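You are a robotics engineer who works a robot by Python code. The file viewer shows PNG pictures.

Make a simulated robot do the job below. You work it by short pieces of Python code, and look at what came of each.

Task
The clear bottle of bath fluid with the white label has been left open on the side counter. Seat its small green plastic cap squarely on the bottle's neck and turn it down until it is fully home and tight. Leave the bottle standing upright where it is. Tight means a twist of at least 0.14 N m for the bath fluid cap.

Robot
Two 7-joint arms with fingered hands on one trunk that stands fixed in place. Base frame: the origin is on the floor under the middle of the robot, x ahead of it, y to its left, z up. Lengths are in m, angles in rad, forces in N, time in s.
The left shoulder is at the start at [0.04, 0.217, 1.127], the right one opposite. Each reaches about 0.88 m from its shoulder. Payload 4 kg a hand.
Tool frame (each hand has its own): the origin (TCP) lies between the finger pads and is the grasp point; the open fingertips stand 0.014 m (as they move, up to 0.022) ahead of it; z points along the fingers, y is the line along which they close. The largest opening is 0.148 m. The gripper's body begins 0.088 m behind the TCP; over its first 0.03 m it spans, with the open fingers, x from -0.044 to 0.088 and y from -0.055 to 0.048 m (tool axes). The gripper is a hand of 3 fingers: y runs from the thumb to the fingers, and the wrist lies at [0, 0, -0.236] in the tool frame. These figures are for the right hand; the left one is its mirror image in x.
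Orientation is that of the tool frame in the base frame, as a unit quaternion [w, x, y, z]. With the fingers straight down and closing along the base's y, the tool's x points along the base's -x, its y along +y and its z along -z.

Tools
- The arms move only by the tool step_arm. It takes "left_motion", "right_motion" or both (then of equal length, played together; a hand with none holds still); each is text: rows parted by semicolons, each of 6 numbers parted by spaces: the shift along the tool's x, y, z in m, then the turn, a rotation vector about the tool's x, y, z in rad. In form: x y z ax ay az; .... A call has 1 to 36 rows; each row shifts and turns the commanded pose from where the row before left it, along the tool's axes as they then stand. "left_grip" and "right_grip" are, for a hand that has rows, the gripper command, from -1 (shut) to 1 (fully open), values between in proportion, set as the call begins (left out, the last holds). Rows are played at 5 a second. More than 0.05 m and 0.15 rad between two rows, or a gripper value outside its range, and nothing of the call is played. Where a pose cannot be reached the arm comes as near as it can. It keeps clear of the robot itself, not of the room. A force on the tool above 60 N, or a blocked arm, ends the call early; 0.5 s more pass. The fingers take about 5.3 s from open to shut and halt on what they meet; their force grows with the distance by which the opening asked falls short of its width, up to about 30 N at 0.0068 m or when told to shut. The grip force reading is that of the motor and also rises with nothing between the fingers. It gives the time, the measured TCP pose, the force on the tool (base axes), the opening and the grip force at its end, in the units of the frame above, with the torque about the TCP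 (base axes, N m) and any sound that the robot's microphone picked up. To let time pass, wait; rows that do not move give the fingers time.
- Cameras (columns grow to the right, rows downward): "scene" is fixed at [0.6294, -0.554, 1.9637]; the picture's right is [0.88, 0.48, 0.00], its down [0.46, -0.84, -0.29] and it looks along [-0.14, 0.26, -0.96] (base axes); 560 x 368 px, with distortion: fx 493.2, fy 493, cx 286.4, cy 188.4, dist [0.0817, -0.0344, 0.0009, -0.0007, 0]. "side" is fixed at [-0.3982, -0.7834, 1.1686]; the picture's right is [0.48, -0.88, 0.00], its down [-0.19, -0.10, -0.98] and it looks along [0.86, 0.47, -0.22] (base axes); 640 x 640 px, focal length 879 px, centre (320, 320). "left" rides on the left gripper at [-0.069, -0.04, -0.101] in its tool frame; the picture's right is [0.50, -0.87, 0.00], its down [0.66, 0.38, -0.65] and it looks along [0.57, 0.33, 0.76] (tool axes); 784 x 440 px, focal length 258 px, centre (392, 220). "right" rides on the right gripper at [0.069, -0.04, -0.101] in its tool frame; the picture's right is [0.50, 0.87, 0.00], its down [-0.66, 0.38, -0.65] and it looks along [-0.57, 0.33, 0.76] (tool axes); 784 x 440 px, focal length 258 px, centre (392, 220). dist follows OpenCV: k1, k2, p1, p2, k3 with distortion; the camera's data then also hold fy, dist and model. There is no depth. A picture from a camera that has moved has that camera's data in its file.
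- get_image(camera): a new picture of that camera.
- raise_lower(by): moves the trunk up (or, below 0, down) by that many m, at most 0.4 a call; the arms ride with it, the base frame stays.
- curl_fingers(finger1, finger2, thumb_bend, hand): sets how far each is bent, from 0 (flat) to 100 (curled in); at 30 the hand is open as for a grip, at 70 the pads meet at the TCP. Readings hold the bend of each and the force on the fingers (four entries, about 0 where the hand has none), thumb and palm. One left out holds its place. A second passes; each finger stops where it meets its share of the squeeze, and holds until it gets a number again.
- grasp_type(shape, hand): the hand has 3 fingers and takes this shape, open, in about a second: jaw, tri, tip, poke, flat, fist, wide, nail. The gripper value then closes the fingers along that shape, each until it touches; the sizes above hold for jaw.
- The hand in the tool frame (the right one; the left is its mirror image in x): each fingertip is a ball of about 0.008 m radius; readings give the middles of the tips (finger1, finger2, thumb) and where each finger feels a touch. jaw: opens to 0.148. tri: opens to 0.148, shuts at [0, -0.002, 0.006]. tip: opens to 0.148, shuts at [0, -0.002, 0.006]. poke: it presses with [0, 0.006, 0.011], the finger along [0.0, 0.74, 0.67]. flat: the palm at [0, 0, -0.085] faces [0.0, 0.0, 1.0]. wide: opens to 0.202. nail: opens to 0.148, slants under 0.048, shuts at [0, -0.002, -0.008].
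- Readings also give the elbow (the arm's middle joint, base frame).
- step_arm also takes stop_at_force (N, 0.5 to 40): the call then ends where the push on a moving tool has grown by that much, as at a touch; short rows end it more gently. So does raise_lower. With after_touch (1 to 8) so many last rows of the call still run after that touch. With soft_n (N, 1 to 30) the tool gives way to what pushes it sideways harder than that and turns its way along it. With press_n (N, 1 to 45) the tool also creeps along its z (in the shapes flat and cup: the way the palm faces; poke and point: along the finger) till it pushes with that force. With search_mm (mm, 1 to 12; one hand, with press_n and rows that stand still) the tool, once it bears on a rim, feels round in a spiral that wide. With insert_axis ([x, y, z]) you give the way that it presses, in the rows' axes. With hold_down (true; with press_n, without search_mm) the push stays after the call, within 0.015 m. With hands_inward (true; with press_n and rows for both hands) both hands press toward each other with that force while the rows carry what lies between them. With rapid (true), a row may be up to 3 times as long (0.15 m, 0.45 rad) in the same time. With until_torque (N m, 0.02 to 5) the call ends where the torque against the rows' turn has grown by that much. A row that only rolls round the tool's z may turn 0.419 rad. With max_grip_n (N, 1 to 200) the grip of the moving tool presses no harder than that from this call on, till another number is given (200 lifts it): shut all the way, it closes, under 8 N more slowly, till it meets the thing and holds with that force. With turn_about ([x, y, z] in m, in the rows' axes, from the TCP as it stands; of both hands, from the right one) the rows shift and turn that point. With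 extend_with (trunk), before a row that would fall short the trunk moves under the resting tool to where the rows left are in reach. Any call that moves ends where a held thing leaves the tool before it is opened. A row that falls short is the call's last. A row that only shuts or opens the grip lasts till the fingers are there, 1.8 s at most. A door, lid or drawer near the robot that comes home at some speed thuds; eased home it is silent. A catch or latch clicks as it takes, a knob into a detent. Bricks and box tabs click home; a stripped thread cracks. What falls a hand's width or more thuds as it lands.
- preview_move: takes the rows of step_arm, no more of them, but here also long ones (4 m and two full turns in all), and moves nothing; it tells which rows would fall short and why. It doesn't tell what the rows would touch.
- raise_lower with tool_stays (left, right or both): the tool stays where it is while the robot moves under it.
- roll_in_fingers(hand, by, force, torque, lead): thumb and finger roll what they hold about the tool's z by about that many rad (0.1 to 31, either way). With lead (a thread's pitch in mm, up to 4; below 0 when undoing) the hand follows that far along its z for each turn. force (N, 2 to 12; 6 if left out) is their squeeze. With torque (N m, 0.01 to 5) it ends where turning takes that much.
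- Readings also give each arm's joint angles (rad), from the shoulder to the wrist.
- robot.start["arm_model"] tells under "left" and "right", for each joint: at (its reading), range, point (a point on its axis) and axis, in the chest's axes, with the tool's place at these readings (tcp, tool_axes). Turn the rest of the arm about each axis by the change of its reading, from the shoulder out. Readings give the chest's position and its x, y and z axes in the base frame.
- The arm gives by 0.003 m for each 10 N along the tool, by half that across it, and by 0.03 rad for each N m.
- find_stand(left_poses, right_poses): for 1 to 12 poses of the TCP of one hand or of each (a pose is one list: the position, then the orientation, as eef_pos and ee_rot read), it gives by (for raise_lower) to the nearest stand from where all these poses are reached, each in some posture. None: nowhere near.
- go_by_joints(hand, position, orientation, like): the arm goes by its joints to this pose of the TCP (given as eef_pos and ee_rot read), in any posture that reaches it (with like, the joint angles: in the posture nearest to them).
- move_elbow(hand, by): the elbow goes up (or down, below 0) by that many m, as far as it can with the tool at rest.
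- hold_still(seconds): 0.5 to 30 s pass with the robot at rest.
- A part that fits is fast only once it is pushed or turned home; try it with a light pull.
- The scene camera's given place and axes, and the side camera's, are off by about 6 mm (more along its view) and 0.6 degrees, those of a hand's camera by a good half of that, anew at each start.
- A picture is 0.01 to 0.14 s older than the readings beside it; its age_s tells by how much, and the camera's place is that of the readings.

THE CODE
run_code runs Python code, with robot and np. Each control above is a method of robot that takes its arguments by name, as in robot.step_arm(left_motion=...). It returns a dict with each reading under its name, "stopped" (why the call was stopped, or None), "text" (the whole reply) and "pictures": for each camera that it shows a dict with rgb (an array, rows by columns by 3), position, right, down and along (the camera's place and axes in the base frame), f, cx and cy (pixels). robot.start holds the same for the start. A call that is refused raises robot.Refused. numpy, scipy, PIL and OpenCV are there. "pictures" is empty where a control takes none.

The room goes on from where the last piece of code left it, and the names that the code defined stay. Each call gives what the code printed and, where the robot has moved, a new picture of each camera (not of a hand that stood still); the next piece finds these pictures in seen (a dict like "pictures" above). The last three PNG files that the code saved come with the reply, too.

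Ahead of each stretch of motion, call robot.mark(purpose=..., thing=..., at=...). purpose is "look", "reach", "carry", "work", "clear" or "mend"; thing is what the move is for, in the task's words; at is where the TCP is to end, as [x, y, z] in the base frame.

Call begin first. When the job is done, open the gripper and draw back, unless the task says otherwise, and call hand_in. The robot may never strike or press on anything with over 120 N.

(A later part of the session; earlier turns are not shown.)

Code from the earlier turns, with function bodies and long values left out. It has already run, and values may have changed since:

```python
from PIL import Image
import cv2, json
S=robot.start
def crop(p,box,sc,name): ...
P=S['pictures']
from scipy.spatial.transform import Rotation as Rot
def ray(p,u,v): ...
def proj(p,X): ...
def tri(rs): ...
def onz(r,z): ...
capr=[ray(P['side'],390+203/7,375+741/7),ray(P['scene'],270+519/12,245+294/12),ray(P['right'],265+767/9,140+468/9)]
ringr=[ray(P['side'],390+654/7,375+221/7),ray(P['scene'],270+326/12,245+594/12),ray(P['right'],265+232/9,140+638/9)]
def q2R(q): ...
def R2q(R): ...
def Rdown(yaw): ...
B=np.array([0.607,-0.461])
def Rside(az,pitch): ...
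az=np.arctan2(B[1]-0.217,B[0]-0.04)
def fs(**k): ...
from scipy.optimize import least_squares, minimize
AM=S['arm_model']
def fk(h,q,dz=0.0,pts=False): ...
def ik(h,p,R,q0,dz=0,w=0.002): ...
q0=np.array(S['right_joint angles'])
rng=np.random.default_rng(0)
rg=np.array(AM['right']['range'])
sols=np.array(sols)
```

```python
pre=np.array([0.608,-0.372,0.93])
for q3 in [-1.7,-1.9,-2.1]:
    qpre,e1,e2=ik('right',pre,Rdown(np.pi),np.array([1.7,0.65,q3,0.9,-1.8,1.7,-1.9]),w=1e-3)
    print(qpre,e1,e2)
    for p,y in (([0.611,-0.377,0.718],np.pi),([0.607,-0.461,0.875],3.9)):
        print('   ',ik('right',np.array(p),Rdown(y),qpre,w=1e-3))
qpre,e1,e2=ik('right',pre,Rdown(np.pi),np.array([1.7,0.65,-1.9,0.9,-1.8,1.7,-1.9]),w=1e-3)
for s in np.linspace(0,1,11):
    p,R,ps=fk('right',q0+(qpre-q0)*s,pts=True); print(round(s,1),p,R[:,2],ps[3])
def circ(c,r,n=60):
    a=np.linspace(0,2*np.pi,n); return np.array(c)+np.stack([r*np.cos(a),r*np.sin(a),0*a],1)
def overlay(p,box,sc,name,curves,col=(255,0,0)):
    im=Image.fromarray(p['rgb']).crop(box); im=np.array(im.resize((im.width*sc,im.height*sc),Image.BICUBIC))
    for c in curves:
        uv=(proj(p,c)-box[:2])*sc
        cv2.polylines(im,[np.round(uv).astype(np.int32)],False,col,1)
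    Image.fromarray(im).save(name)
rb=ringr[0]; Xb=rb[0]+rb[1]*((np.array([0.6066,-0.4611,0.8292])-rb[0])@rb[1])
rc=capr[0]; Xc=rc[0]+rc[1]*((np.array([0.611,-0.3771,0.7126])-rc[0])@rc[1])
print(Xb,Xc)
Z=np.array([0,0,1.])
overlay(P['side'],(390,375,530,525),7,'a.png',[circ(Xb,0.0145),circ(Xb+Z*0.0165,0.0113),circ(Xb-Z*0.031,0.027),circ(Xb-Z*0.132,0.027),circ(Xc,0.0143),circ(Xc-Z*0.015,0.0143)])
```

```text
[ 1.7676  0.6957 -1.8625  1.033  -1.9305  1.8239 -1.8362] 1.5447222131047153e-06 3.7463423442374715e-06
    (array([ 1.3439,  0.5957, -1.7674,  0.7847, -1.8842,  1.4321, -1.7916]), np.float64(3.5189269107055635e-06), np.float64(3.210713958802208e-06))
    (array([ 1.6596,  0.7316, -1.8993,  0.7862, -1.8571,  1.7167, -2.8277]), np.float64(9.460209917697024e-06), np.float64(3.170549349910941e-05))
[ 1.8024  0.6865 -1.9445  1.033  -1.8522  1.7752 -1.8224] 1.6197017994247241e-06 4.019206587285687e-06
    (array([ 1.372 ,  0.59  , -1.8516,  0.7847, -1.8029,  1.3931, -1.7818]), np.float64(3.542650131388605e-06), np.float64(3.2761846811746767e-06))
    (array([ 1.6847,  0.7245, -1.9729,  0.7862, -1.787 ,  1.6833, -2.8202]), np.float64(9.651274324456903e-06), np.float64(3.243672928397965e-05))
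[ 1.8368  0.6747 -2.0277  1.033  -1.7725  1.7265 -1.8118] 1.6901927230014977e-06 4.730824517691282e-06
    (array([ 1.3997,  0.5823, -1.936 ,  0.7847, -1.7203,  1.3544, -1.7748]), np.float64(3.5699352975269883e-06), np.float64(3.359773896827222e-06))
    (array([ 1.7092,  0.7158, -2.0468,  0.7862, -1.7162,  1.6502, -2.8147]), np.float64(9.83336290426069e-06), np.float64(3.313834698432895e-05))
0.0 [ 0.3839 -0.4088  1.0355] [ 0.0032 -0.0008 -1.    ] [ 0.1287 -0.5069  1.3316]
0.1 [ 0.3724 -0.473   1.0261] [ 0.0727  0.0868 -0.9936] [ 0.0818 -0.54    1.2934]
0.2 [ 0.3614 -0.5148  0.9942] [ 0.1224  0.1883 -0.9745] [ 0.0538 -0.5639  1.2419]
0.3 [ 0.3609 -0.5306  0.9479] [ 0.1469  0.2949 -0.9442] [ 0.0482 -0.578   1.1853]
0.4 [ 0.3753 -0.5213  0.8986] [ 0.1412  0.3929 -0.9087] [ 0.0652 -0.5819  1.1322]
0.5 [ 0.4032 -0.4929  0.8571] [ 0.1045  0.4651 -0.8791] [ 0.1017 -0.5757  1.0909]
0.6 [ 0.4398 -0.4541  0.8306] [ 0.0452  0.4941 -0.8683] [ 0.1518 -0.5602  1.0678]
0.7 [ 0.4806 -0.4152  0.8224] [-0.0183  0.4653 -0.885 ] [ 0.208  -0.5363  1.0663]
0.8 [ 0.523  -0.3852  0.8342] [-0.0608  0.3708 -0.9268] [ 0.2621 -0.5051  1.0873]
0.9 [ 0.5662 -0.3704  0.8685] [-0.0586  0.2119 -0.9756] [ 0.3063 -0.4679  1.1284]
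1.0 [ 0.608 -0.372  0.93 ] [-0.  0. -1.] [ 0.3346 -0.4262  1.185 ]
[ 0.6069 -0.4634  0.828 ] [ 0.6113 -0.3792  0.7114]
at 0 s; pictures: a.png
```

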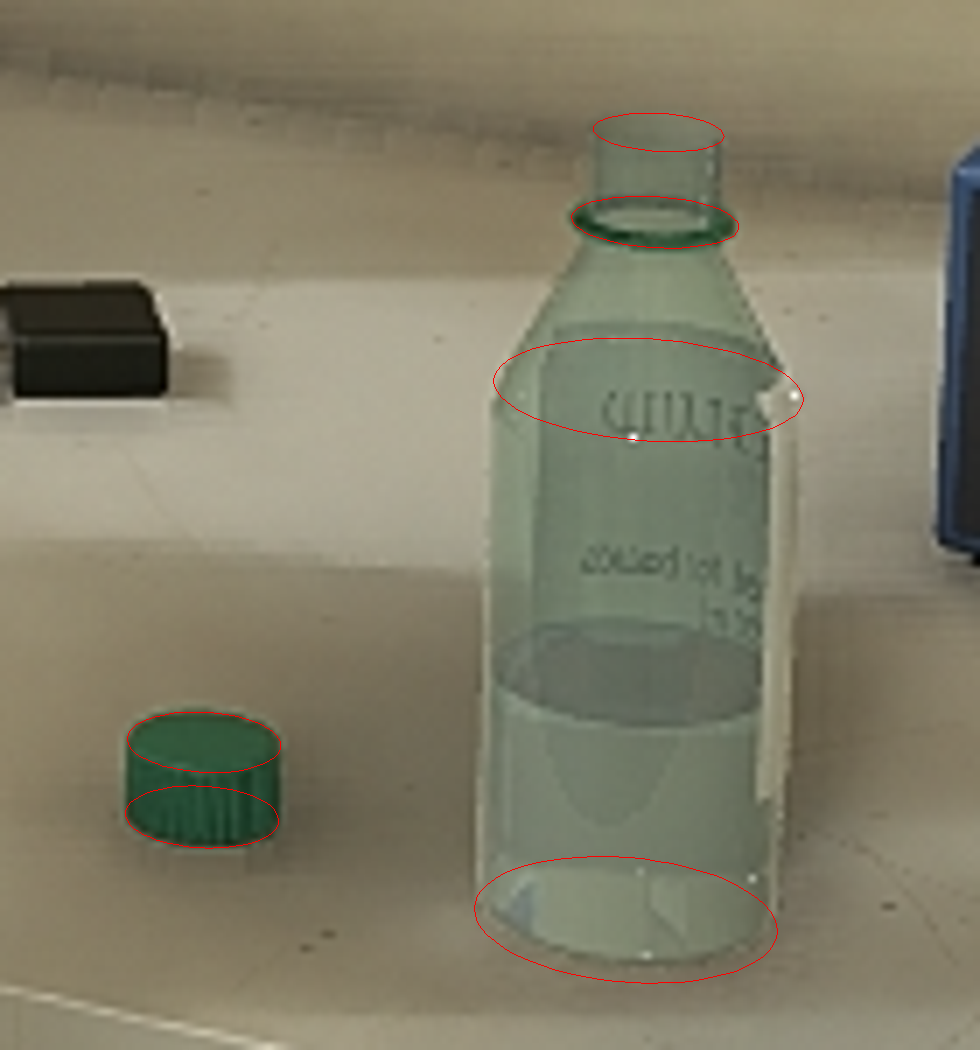

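```python
pre=np.array([0.60,-0.37,0.985])
qpre,e1,e2=ik('right',pre,Rdown(np.pi),np.array([1.85,0.68,-1.95,1.0,-1.85,1.85,-1.9]),w=1e-3)
print(qpre)
def show(r,h='right'):
    print('t',r['time_s'],'stopped',r['stopped'])
    for k in ['eef_pos','ee_rot','force','ft_torque','opening','grasp_force','bend','finger forces','fingertips','joint angles']:
        print(' ',k,r.get(h+'_'+k))
robot.mark(purpose='reach',thing='green cap',at=[0.611,-0.377,0.719])
r=robot.go_by_joints(hand='right',position=pre.tolist(),orientation=R2q(Rdown(np.pi)),like=qpre.tolist())
print(r['text'])
```

```text
[ 1.9097  0.6877 -1.9621  1.0482 -1.8668  1.8905 -1.8698]
time_s: 6.0
left_eef_pos: [0.4496, -0.0324, 1.0651]
left_ee_rot: [-0.001, 0.0, 1.0, 0.001]
left_force: [-1.1, -0.7, 0.5]
left_ft_torque: [-0.01, 0.0, 0.02]
left_opening: 0.1478
left_grasp_force: 0.1
left_shape: jaw
left_bend: [30.0, 30.0, 30.0]
left_finger forces: [0.0, 0.0, 0.1, 0.0, 0.1, 0.1]
left_fingertips: [[-0.072, 0.0411, 0.0058], [0.0713, 0.0415, 0.0065], [-0.0001, -0.082, 0.0056]]
left_joint angles: [1.937, 0.141, -1.503, 1.545, -1.923, 2.091, -0.845]
left_elbow: [0.3818, 0.2387, 1.2596]
right_eef_pos: [0.6013, -0.3697, 0.9841]
right_ee_rot: [-0.001, 1.0, 0.0, -0.002]
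right_force: [0.8, 0.5, 0.6]
right_ft_torque: [0.0, 0.02, 0.0]
right_opening: 0.1479
right_grasp_force: 0.1
right_shape: jaw
right_bend: [30.0, 30.0, 30.0]
right_finger forces: [0.0, 0.0, 0.0, 0.0, 0.0, 0.1]
right_fingertips: [[0.0708, 0.0409, 0.006], [-0.071, 0.0414, 0.0063], [0.0004, -0.0822, 0.0056]]
right_joint angles: [1.922, 0.702, -1.958, 1.084, -1.873, 1.897, -1.852]
right_elbow: [0.3223, -0.4322, 1.218]
trunk travel left (down, up): [-0.297, 0.209]
chest position: [0.0059, -0.0016, 1.1258]
chest axes: [[1.0, 0.0, -0.005], [0.0, 1.0, 0.0015], [0.005, -0.0015, 1.0]]
at 6 s; pictures: scene, right, side
```

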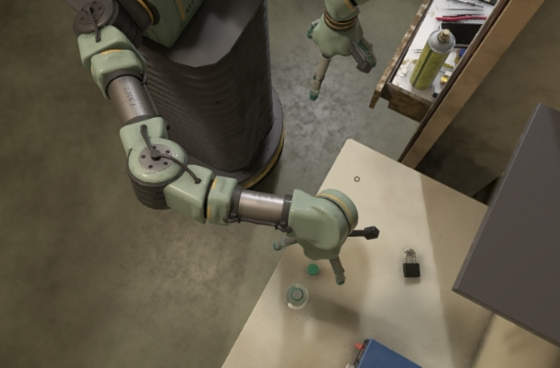

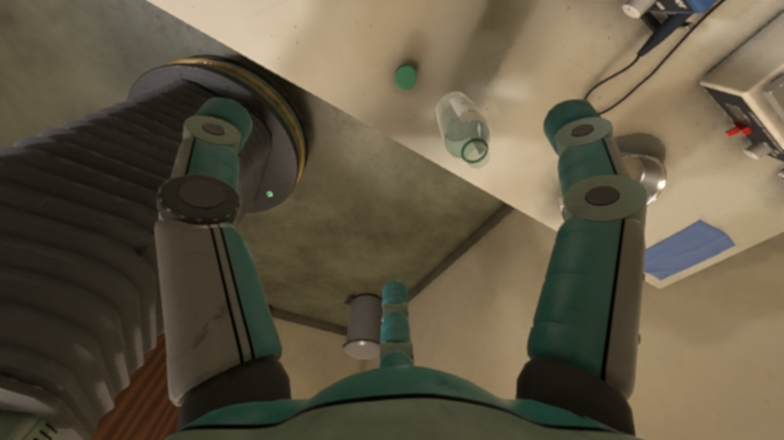

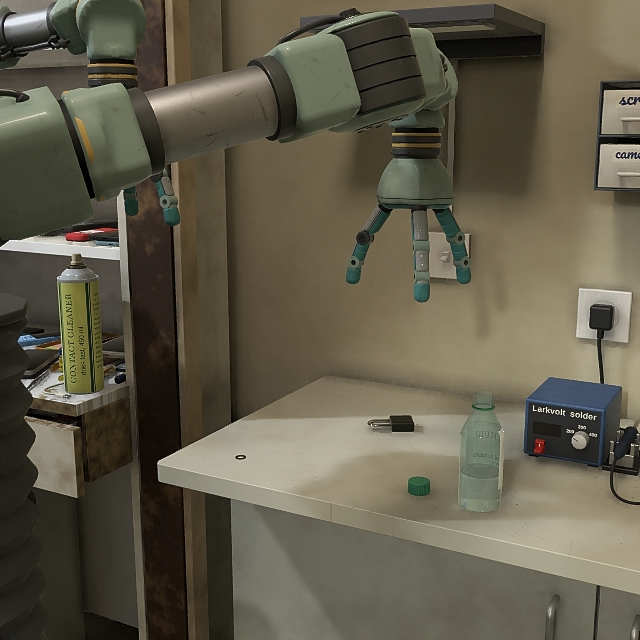

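```python
r1=r; P1=dict(seen)
def tips(r,h='right'): return np.array(r[h+'_fingertips'])@q2R(r[h+'_ee_rot']).T+np.array(r[h+'_eef_pos'])
def ball(p,c,rad=0.008):
    d=c-p['position']; d/=np.linalg.norm(d); a=np.cross(d,p['down']); a/=np.linalg.norm(a); b=np.cross(d,a)
    t=np.linspace(0,2*np.pi,40); return c+rad*(np.outer(np.cos(t),a)+np.outer(np.sin(t),b))
Xc=np.array([0.611,-0.3771,0.7126]); Xb=np.array([0.6066,-0.4611,0.8292])
overlay(P1['right'],(380,50,510,180),8,'a.png',[circ(Xb,0.0135),circ(Xb+Z*0.0165,0.0113),circ(Xc,0.0143),circ(Xc-Z*0.015,0.0143)])
overlay(P1['side'],(330,190,490,310),7,'b.png',[ball(P1['side'],t) for t in tips(r1)])
overlay(P['side'],(275,160,470,300),6,'c.png',[ball(P['side'],t) for t in tips(S)])
print({a:b for a,b in P1['right'].items() if a!='rgb'})
```

```text
{'position': array([ 0.6695, -0.3296,  1.0855]), 'right': array([ 0.5011, -0.8654, -0.0063]), 'down': array([-0.6508, -0.3816,  0.6564]), 'along': array([-0.5704, -0.3249, -0.7543]), 'f': 257.5, 'cx': 392.0, 'cy': 220.0, 'age_s': 0.047}
at 6 s; pictures: a.png, b.png, c.png
```

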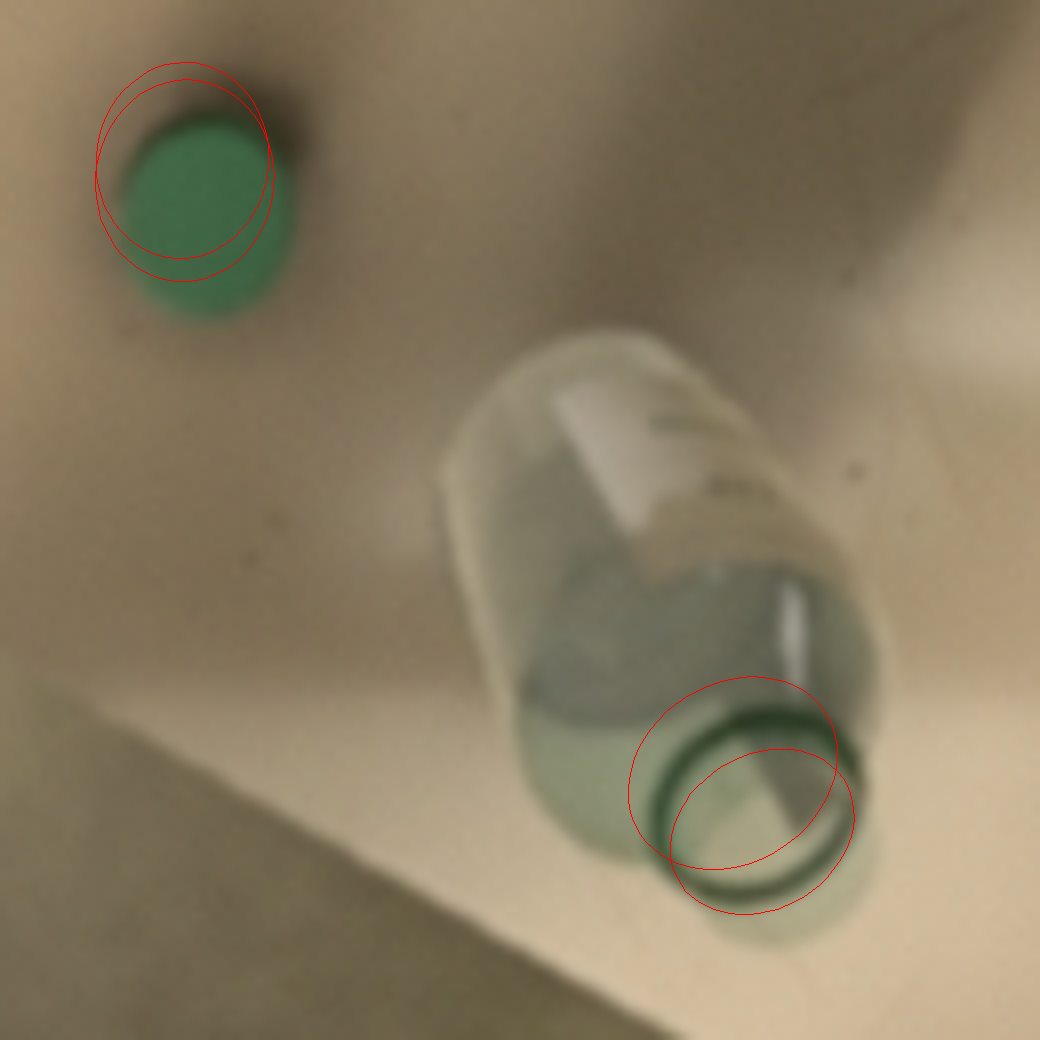

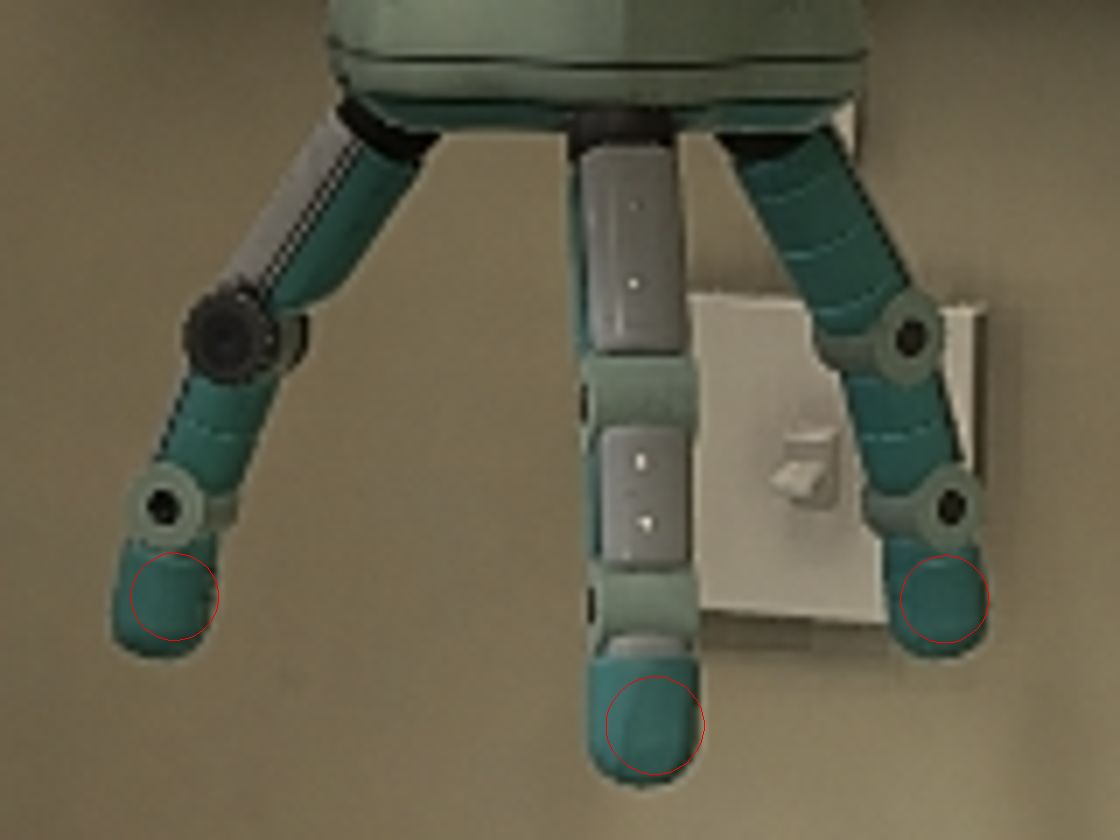

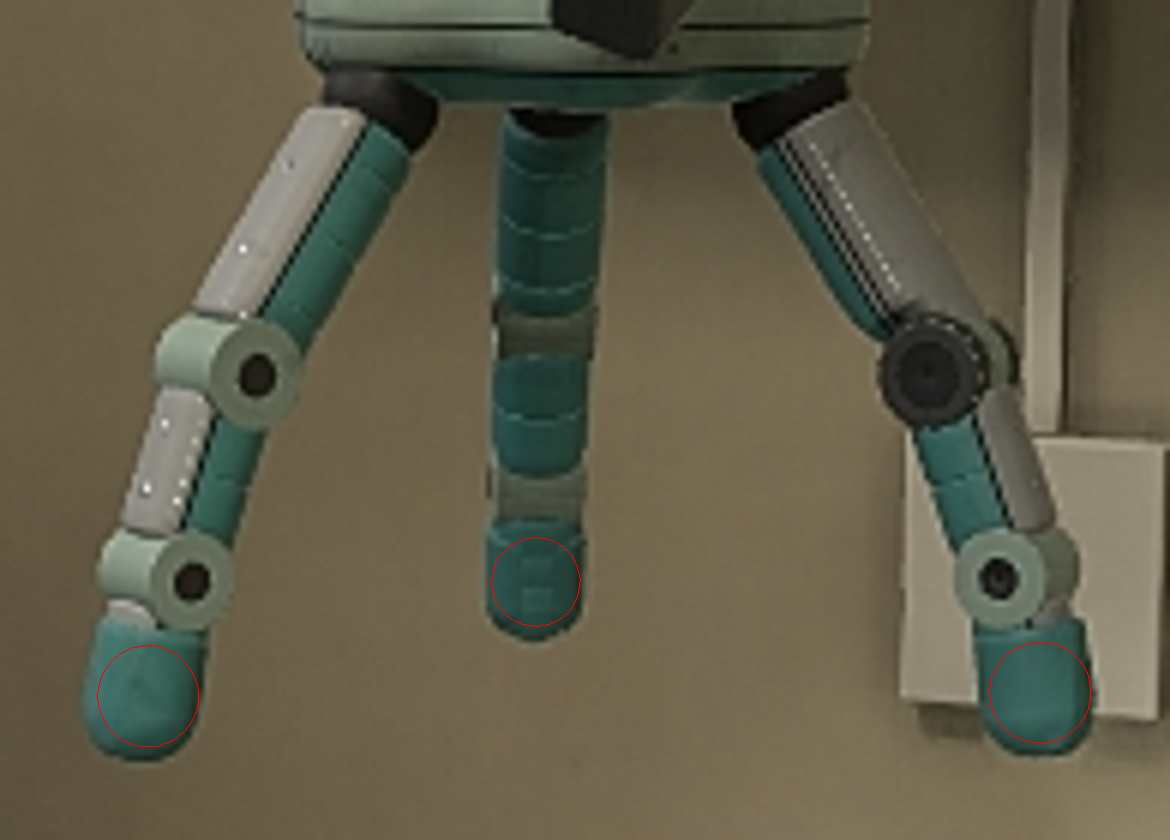

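```python
def adj(p,d):
    p=dict(p); R=np.stack([p['right'],p['down'],p['along']],1)
    R2=R@Rot.from_rotvec(d[3:6]).as_matrix()
    p['position']=p['position']+R@d[:3]; p['right'],p['down'],p['along']=R2.T; return p
obs=[]  # (cam name, pic, point name or xyz, uv, sigma)
def add(c,p,n,u,v,s=0.5): obs.append((c,p,n,np.array([u,v]),s))
add('side',P['side'],'cap',390+203/7,375+741/7,.3); add('scene',P['scene'],'cap',270+519/12,245+294/12,.3); add('right',P['right'],'cap',265+767/9,140+468/9,.7)
add('side',P['side'],'ring',390+654/7,375+221/7,.3); add('scene',P['scene'],'ring',270+326/12,245+594/12,.3); add('right',P['right'],'ring',265+232/9,140+638/9,.7)
add('side',P['side'],'o',140+403/4,360+388.5/4,.3); add('scene',P['scene'],'o',200+628/4,120+236/4,.3); add('right',P['right'],'o',330+651/5,130+523/5,.7)
add('side',P['side'],'corner',140+71/4,360+409/4,1); add('scene',P['scene'],'corner',200+597/4,120+74/4,1); add('right',P['right'],'corner',330+915/5,130+495/5,1)
add('right',P1['right'],'cap',380+209/8,50+222/8,.7); add('right',P1['right'],'ring',380+757/8,50+805/8,.7)
t=tips(r1); ts=tips(S)
def nearest(p,T,uv): return T[np.argmin(np.linalg.norm(proj(p,T)-uv,axis=1))]
for u,v in [(162,613),(644,736),(937,613)]:
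    uv=np.array([330+u/7,190+v/7]); add('side',P1['side'],nearest(P1['side'],t,uv),*uv,1.0)
for u,v in [(140,708),(534,594),(1037,704)]:
    uv=np.array([275+u/6,160+v/6]); add('side',P['side'],nearest(P['side'],ts,uv),*uv,1.0)
init={'cap':Xc,'ring':Xb,'o':np.array([0.603,-0.103,0.697]),'corner':np.array([0.53,-0.0075,0.696])}
def ba(verbose=True):
    names=list(init); cams=['side','scene','right']
    sig=np.r_[[.004,.004,.006,.007,.007,.007]*2,[.002,.002,.003,.004,.004,.004]]
    def f(x):
        D={c:x[6*i:6*i+6] for i,c in enumerate(cams)}; X={n:x[18+3*i:21+3*i] for i,n in enumerate(names)}
        res=[(proj(adj(p,D[c]),X[n] if isinstance(n,str) else n)[0]-uv)/s for c,p,n,uv,s in obs]
        return np.r_[np.concatenate(res),x[:18]/sig]
    r=least_squares(f,np.r_[np.zeros(18),np.concatenate([init[n] for n in names])],x_scale=1e-3)
    sd=np.sqrt(np.diag(np.linalg.inv(r.jac.T@r.jac)))
    D={c:r.x[6*i:6*i+6] for i,c in enumerate(cams)}; X={n:r.x[18+3*i:21+3*i] for i,n in enumerate(names)}
    if verbose:
        for c in D: print(c,D[c])
        for i,n in enumerate(names): print(n,X[n],sd[18+3*i:21+3*i])
        print(np.round(r.fun,1))
    return D,X
D,X=ba()
pr=adj(P1['right'],D['right'])
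overlay(pr,(140,80,660,340),3,'a.png',[ball(pr,tt) for tt in tips(r1)])
ps=adj(P1['scene'],D['scene'])
overlay(ps,(260,220,390,320),8,'b.png',[ball(ps,tt) for tt in tips(r1)])
```

```text
side [-0.0008  0.0002  0.003   0.0027  0.002   0.0019]
scene [-0.0003  0.0018 -0.0027 -0.0021 -0.0018 -0.0019]
right [-0.0008 -0.0006 -0.0011  0.0024 -0.0025  0.0001]
cap [ 0.6098 -0.3805  0.7158] [0.0009 0.0006 0.0015]
ring [ 0.6062 -0.4639  0.8311] [0.0009 0.0006 0.001 ]
o [ 0.6008 -0.1079  0.7013] [0.0017 0.0016 0.002 ]
corner [ 0.5294 -0.0134  0.7005] [0.0026 0.0029 0.0029]
[ 0.3  0.  -0.1 -0.5 -0.1 -0.  -0.4  0.1  0.1  0.6 -0.1  0.   0.1 -0.1
  0.1 -0.1  0.1 -0.6 -0.3  0.  -0.3  0.1 -0.3  0.4 -0.1 -0.2  0.1  0.2
  0.6 -0.3  0.7  0.4  0.1 -0.1  0.2  0.1 -0.8 -0.1 -0.2 -0.1 -0.2  0.
  0.5  0.4  0.3  0.3 -0.1  0.4 -0.5 -0.3 -0.3 -0.3 -0.4 -0.3 -0.4  0.6
 -0.6  0. ]
at 6 s; pictures: a.png, b.png
```

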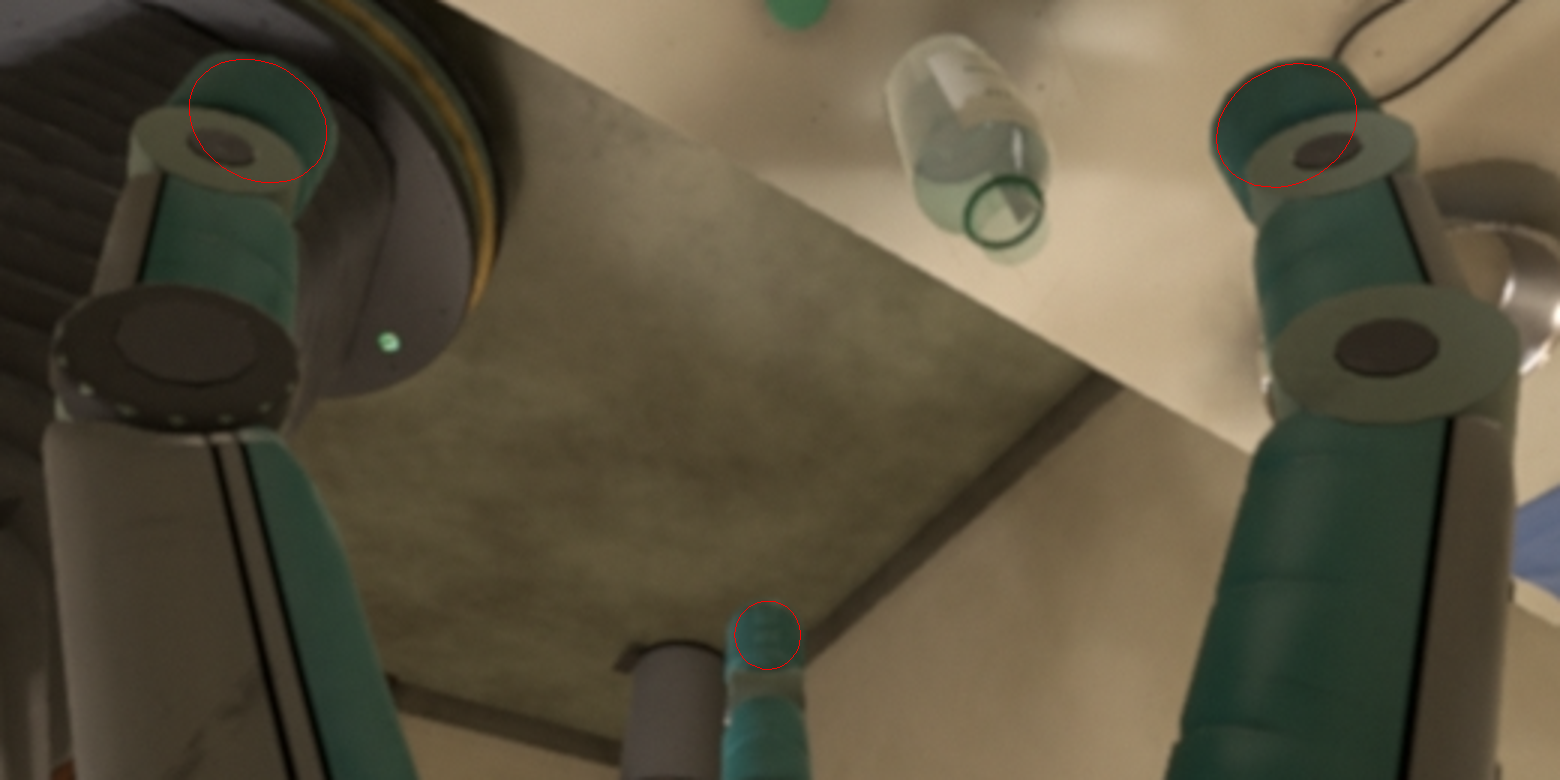

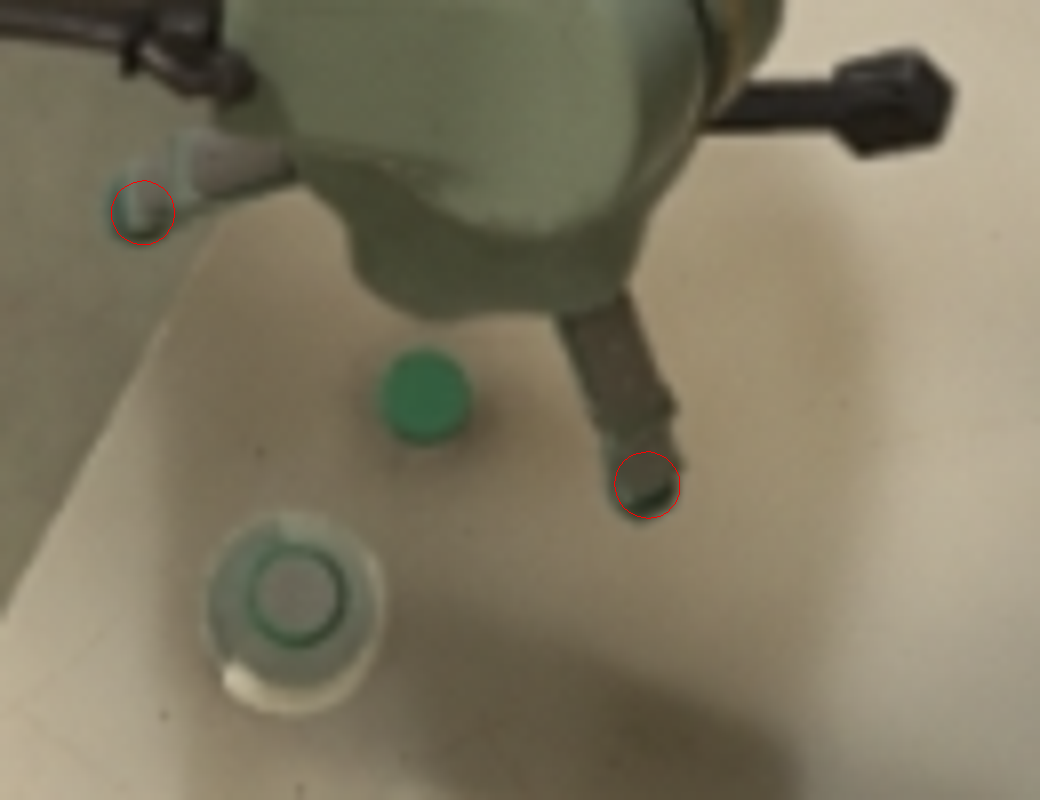

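```python
cmd={'p':pre.copy(),'R':Rdown(np.pi)}
def rows_from(poses,p=None,R=None):
    p=cmd['p'] if p is None else p; R=cmd['R'] if R is None else R; out=[]
    for pn,Rn in poses:
        out.append(np.r_[R.T@(pn-p),Rot.from_matrix(R.T@Rn).as_rotvec()]); p,R=pn,Rn
    return '; '.join(' '.join('%.6f'%v for v in o) for o in out)
def line(p0,R0,p1,R1,n,ease=True):
    rv=Rot.from_matrix(R1@R0.T).as_rotvec(); s=np.arange(1,n+1)/n
    if ease: s=0.35*s+0.65*(3*s**2-2*s**3)
    return [(p0+(np.array(p1)-p0)*k,Rot.from_rotvec(rv*k).as_matrix()@R0) for k in s]
def play(poses,**k):
    r=robot.step_arm(right_motion=rows_from(poses),**k)
    cmd['p'],cmd['R']=np.array(poses[-1][0]),poses[-1][1]
    return r
ps_=line(cmd['p'],cmd['R'],[0.6098,-0.3803,0.765],Rdown(np.pi),14)
pv=robot.preview_move(right_motion=rows_from(ps_+[(np.array([0.6098,-0.3803,0.72]),Rdown(np.pi))]))['text']; print(pv)
if 'short' not in pv:
    r2=play(ps_,right_grip=-0.38); show(r2)
```

```text
every row is in reach
right fingertips at the last pose, as now bent (base frame): [[0.681, -0.421, 0.714], [0.539, -0.421, 0.714], [0.61, -0.298, 0.714]]
t 9.3 stopped None
  eef_pos [0.6085, -0.3802, 0.764]
  ee_rot [-0.001, 1.0, 0.0, -0.002]
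  force [0.2, -0.4, 0.2]
  ft_torque [-0.02, -0.01, 0.01]
  opening 0.0446
  grasp_force 0.1
  bend [58.0, 58.0, 58.0]
  finger forces [0.1, 0.0, 0.0, 0.0, 0.1, 0.0]
  fingertips [[0.0263, 0.0142, 0.006], [-0.0263, 0.0149, 0.0059], [0.0005, -0.0304, 0.0062]]
  joint angles [1.478, 0.668, -1.862, 0.944, -1.847, 1.477, -1.735]
at 9 s; pictures: scene, right, side
```

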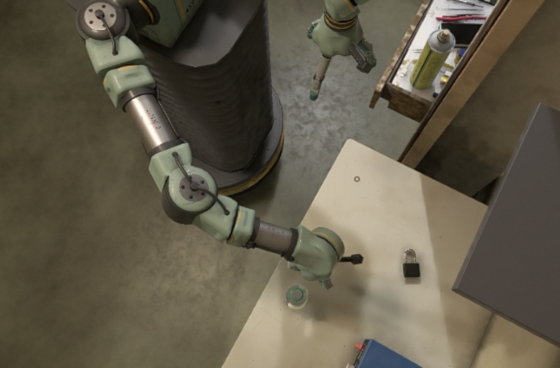

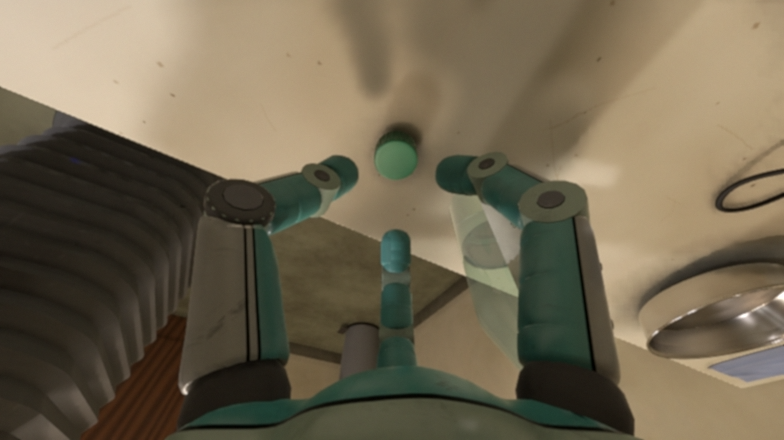

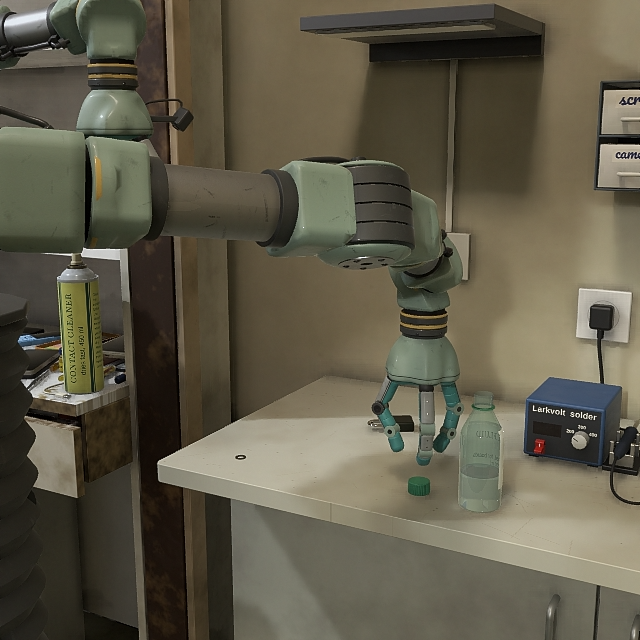

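```python
P2=dict(seen)
pr=adj(P2['right'],D['right']); psd=adj(P2['side'],D['side'])
overlay(pr,(310,110,490,270),6,'a.png',[ball(pr,tt) for tt in tips(r2)]+[circ(X['cap'],0.0143),circ(X['cap']-Z*0.015,0.0143)])
overlay(psd,(360,325,520,520),6,'b.png',[ball(psd,tt) for tt in tips(r2)]+[circ(X['cap'],0.0143),circ([0.6098,-0.3803,0.716+0.088],0.048)])
```

```text
at 9 s; pictures: a.png, b.png
```

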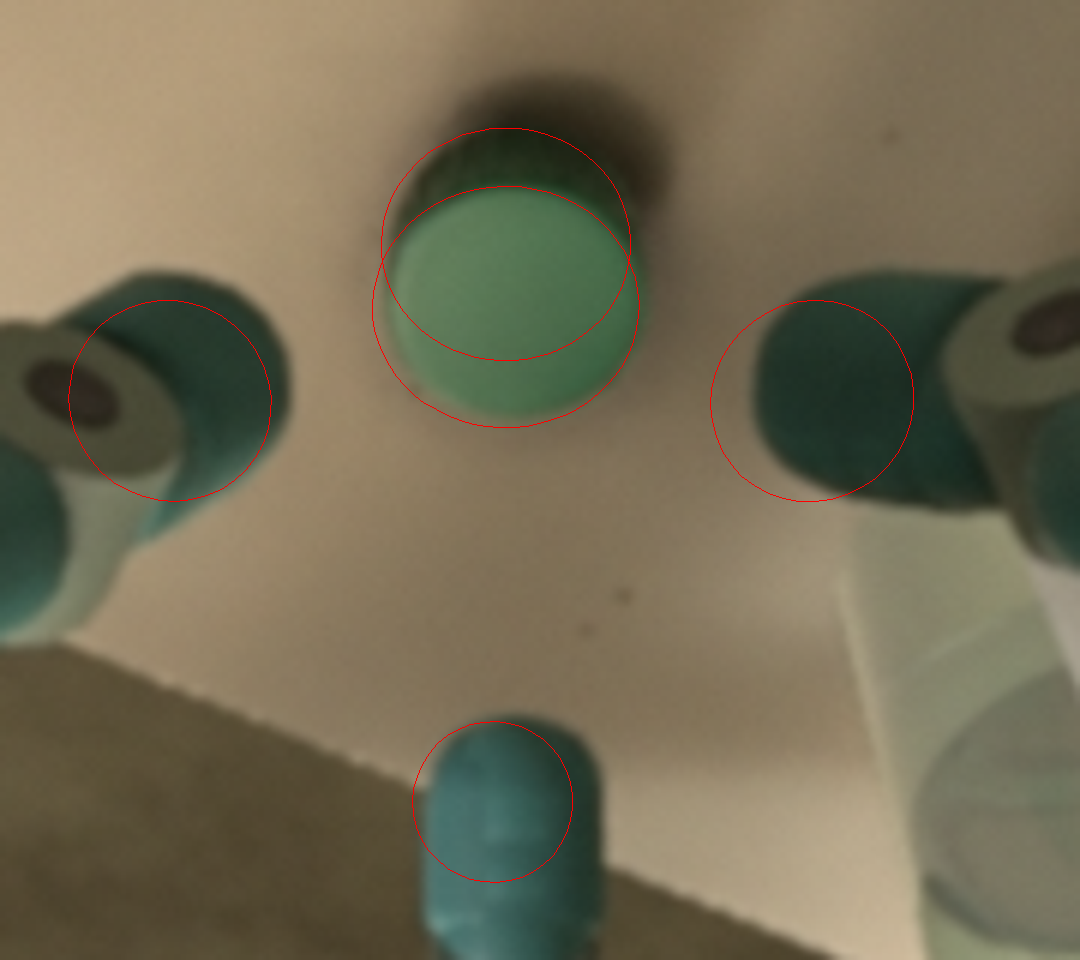

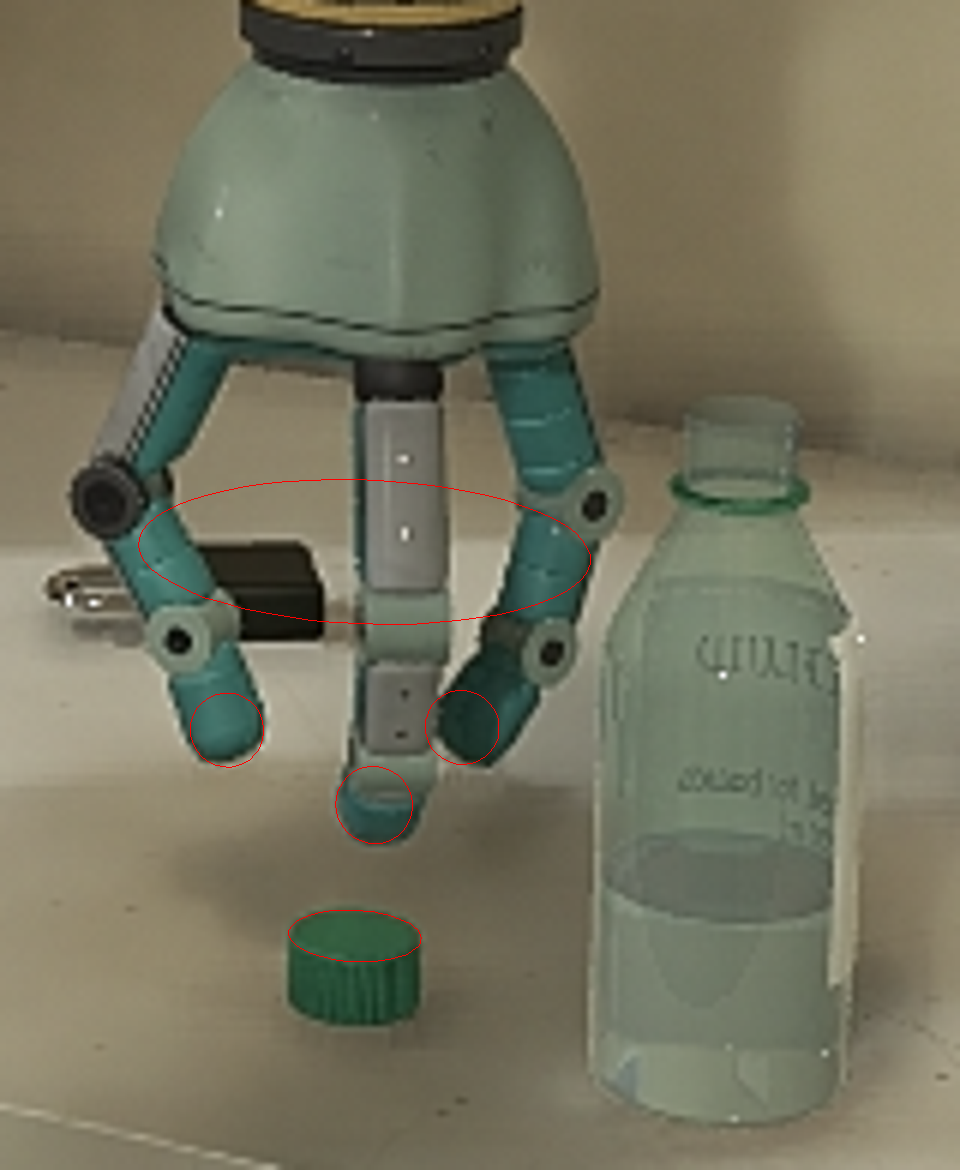

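```python
add('right',P2['right'],'cap',310+520/6,110+303/6,.7)
for u,v,s in [(186,378,2.5),(513,800,1.5),(858,385,2.5)]:
    uv=np.array([310+u/6,110+v/6]); add('right',P2['right'],nearest(P2['right'],tips(r2),uv),*uv,s)
for u,v in [(226,722),(381,803),(470,724)]:
    uv=np.array([360+u/6,325+v/6]); add('side',P2['side'],nearest(P2['side'],tips(r2),uv),*uv,1.0)
D,X=ba()
g=robot.get_image(camera='right'); print(g.keys()); pr=adj(g['pictures']['right'],D['right'])
overlay(pr,(310,110,490,270),6,'a.png',[ball(pr,tt) for tt in tips(r2)]+[circ(X['cap'],0.0143),circ(X['cap']-Z*0.015,0.0143)])
```

```text
side [-0.0005 -0.0008  0.0024  0.0016  0.0014  0.003 ]
scene [-0.0009  0.0015 -0.0032 -0.0019 -0.0015 -0.0011]
right [-0.0034  0.0005  0.0001  0.0055  0.0025  0.0017]
cap [ 0.6095 -0.3803  0.7152] [0.0006 0.0005 0.0007]
ring [ 0.6054 -0.4638  0.8308] [0.0007 0.0005 0.0007]
o [ 0.6005 -0.1073  0.7008] [0.0017 0.0014 0.0015]
corner [ 0.5292 -0.0127  0.7   ] [0.0025 0.0027 0.0025]
[ 0.6  0.1  0.1 -0.3 -0.  -0.1 -0.6 -0.  -0.2  0.4  0.1 -0.3  0.2 -0.
  0.1 -0.2  0.3 -0.5 -0.2  0.1 -0.3  0.1 -0.3  0.4  0.2 -0.6  0.9  0.1
  0.8 -0.5  0.8  0.2  0.3 -0.5  0.3  0.2 -0.6 -0.2 -0.1 -0.2 -0.6  0.3
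  0.4  0.8 -0.3 -0.4 -1.4  0.4  0.4  0.9 -0.9 -0.2 -1.1  0.1 -0.1 -0.2
  0.4  0.2  0.2  0.4 -0.2  0.4 -0.5 -0.3 -0.2 -0.2 -1.7  0.3  0.   1.4
  0.6  0.4]
dict_keys(['stopped', 'text', 'taken', 'pictures'])
at 9 s; pictures: a.png
```

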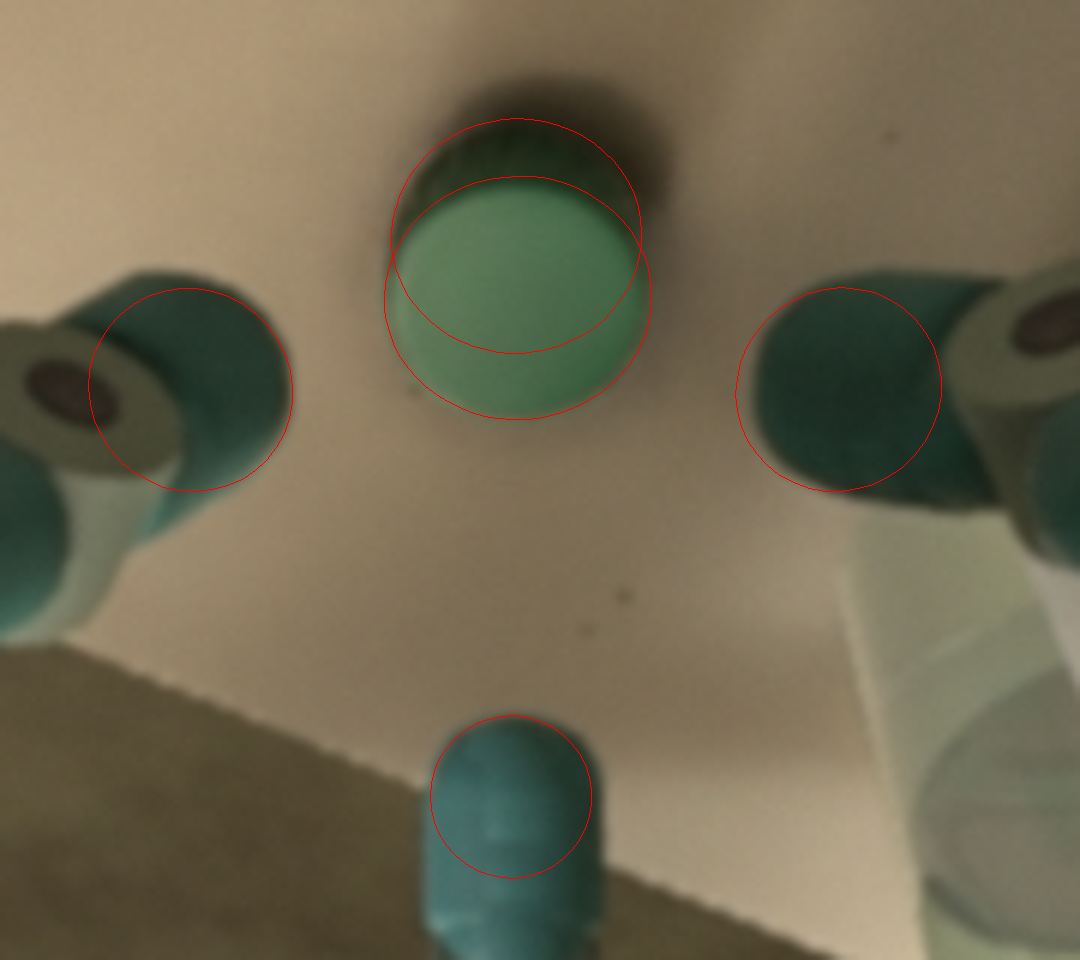

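```python
robot.mark(purpose='reach',thing='green cap',at=[0.6095,-0.3803,0.715])
r3=play(line(cmd['p'],cmd['R'],[0.6106,-0.3803,0.716],Rdown(np.pi),8),stop_at_force=5); show(r3)
g=robot.get_image(camera='side')['pictures']['side']; psd=adj(g,D['side'])
overlay(psd,(360,365,520,520),6,'b.png',[ball(psd,tt) for tt in tips(r3)]+[circ(X['ring'],0.0143)])
g=robot.get_image(camera='right')['pictures']['right']; pr=adj(g,D['right']); P3={'right':g}
overlay(pr,(310,130,490,270),6,'a.png',[ball(pr,tt) for tt in tips(r3)]+[circ(X['cap'],0.014),circ(X['cap']-Z*0.015,0.014)])
```

```text
t 11.7 stopped None
  eef_pos [0.6115, -0.3799, 0.7162]
  ee_rot [-0.002, 1.0, 0.0, -0.003]
  force [-0.3, -0.1, 1.6]
  ft_torque [-0.02, -0.03, -0.02]
  opening 0.0446
  grasp_force 0.0
  bend [58.0, 58.0, 58.0]
  finger forces [1.1, 0.0, 0.0, 0.1, 0.1, 0.0]
  fingertips [[0.0263, 0.0142, 0.006], [-0.0263, 0.0149, 0.0059], [0.0005, -0.0304, 0.0062]]
  joint angles [1.374, 0.613, -1.84, 0.824, -1.822, 1.396, -1.765]
at 12 s; pictures: scene, right, side, b.png, a.png
```

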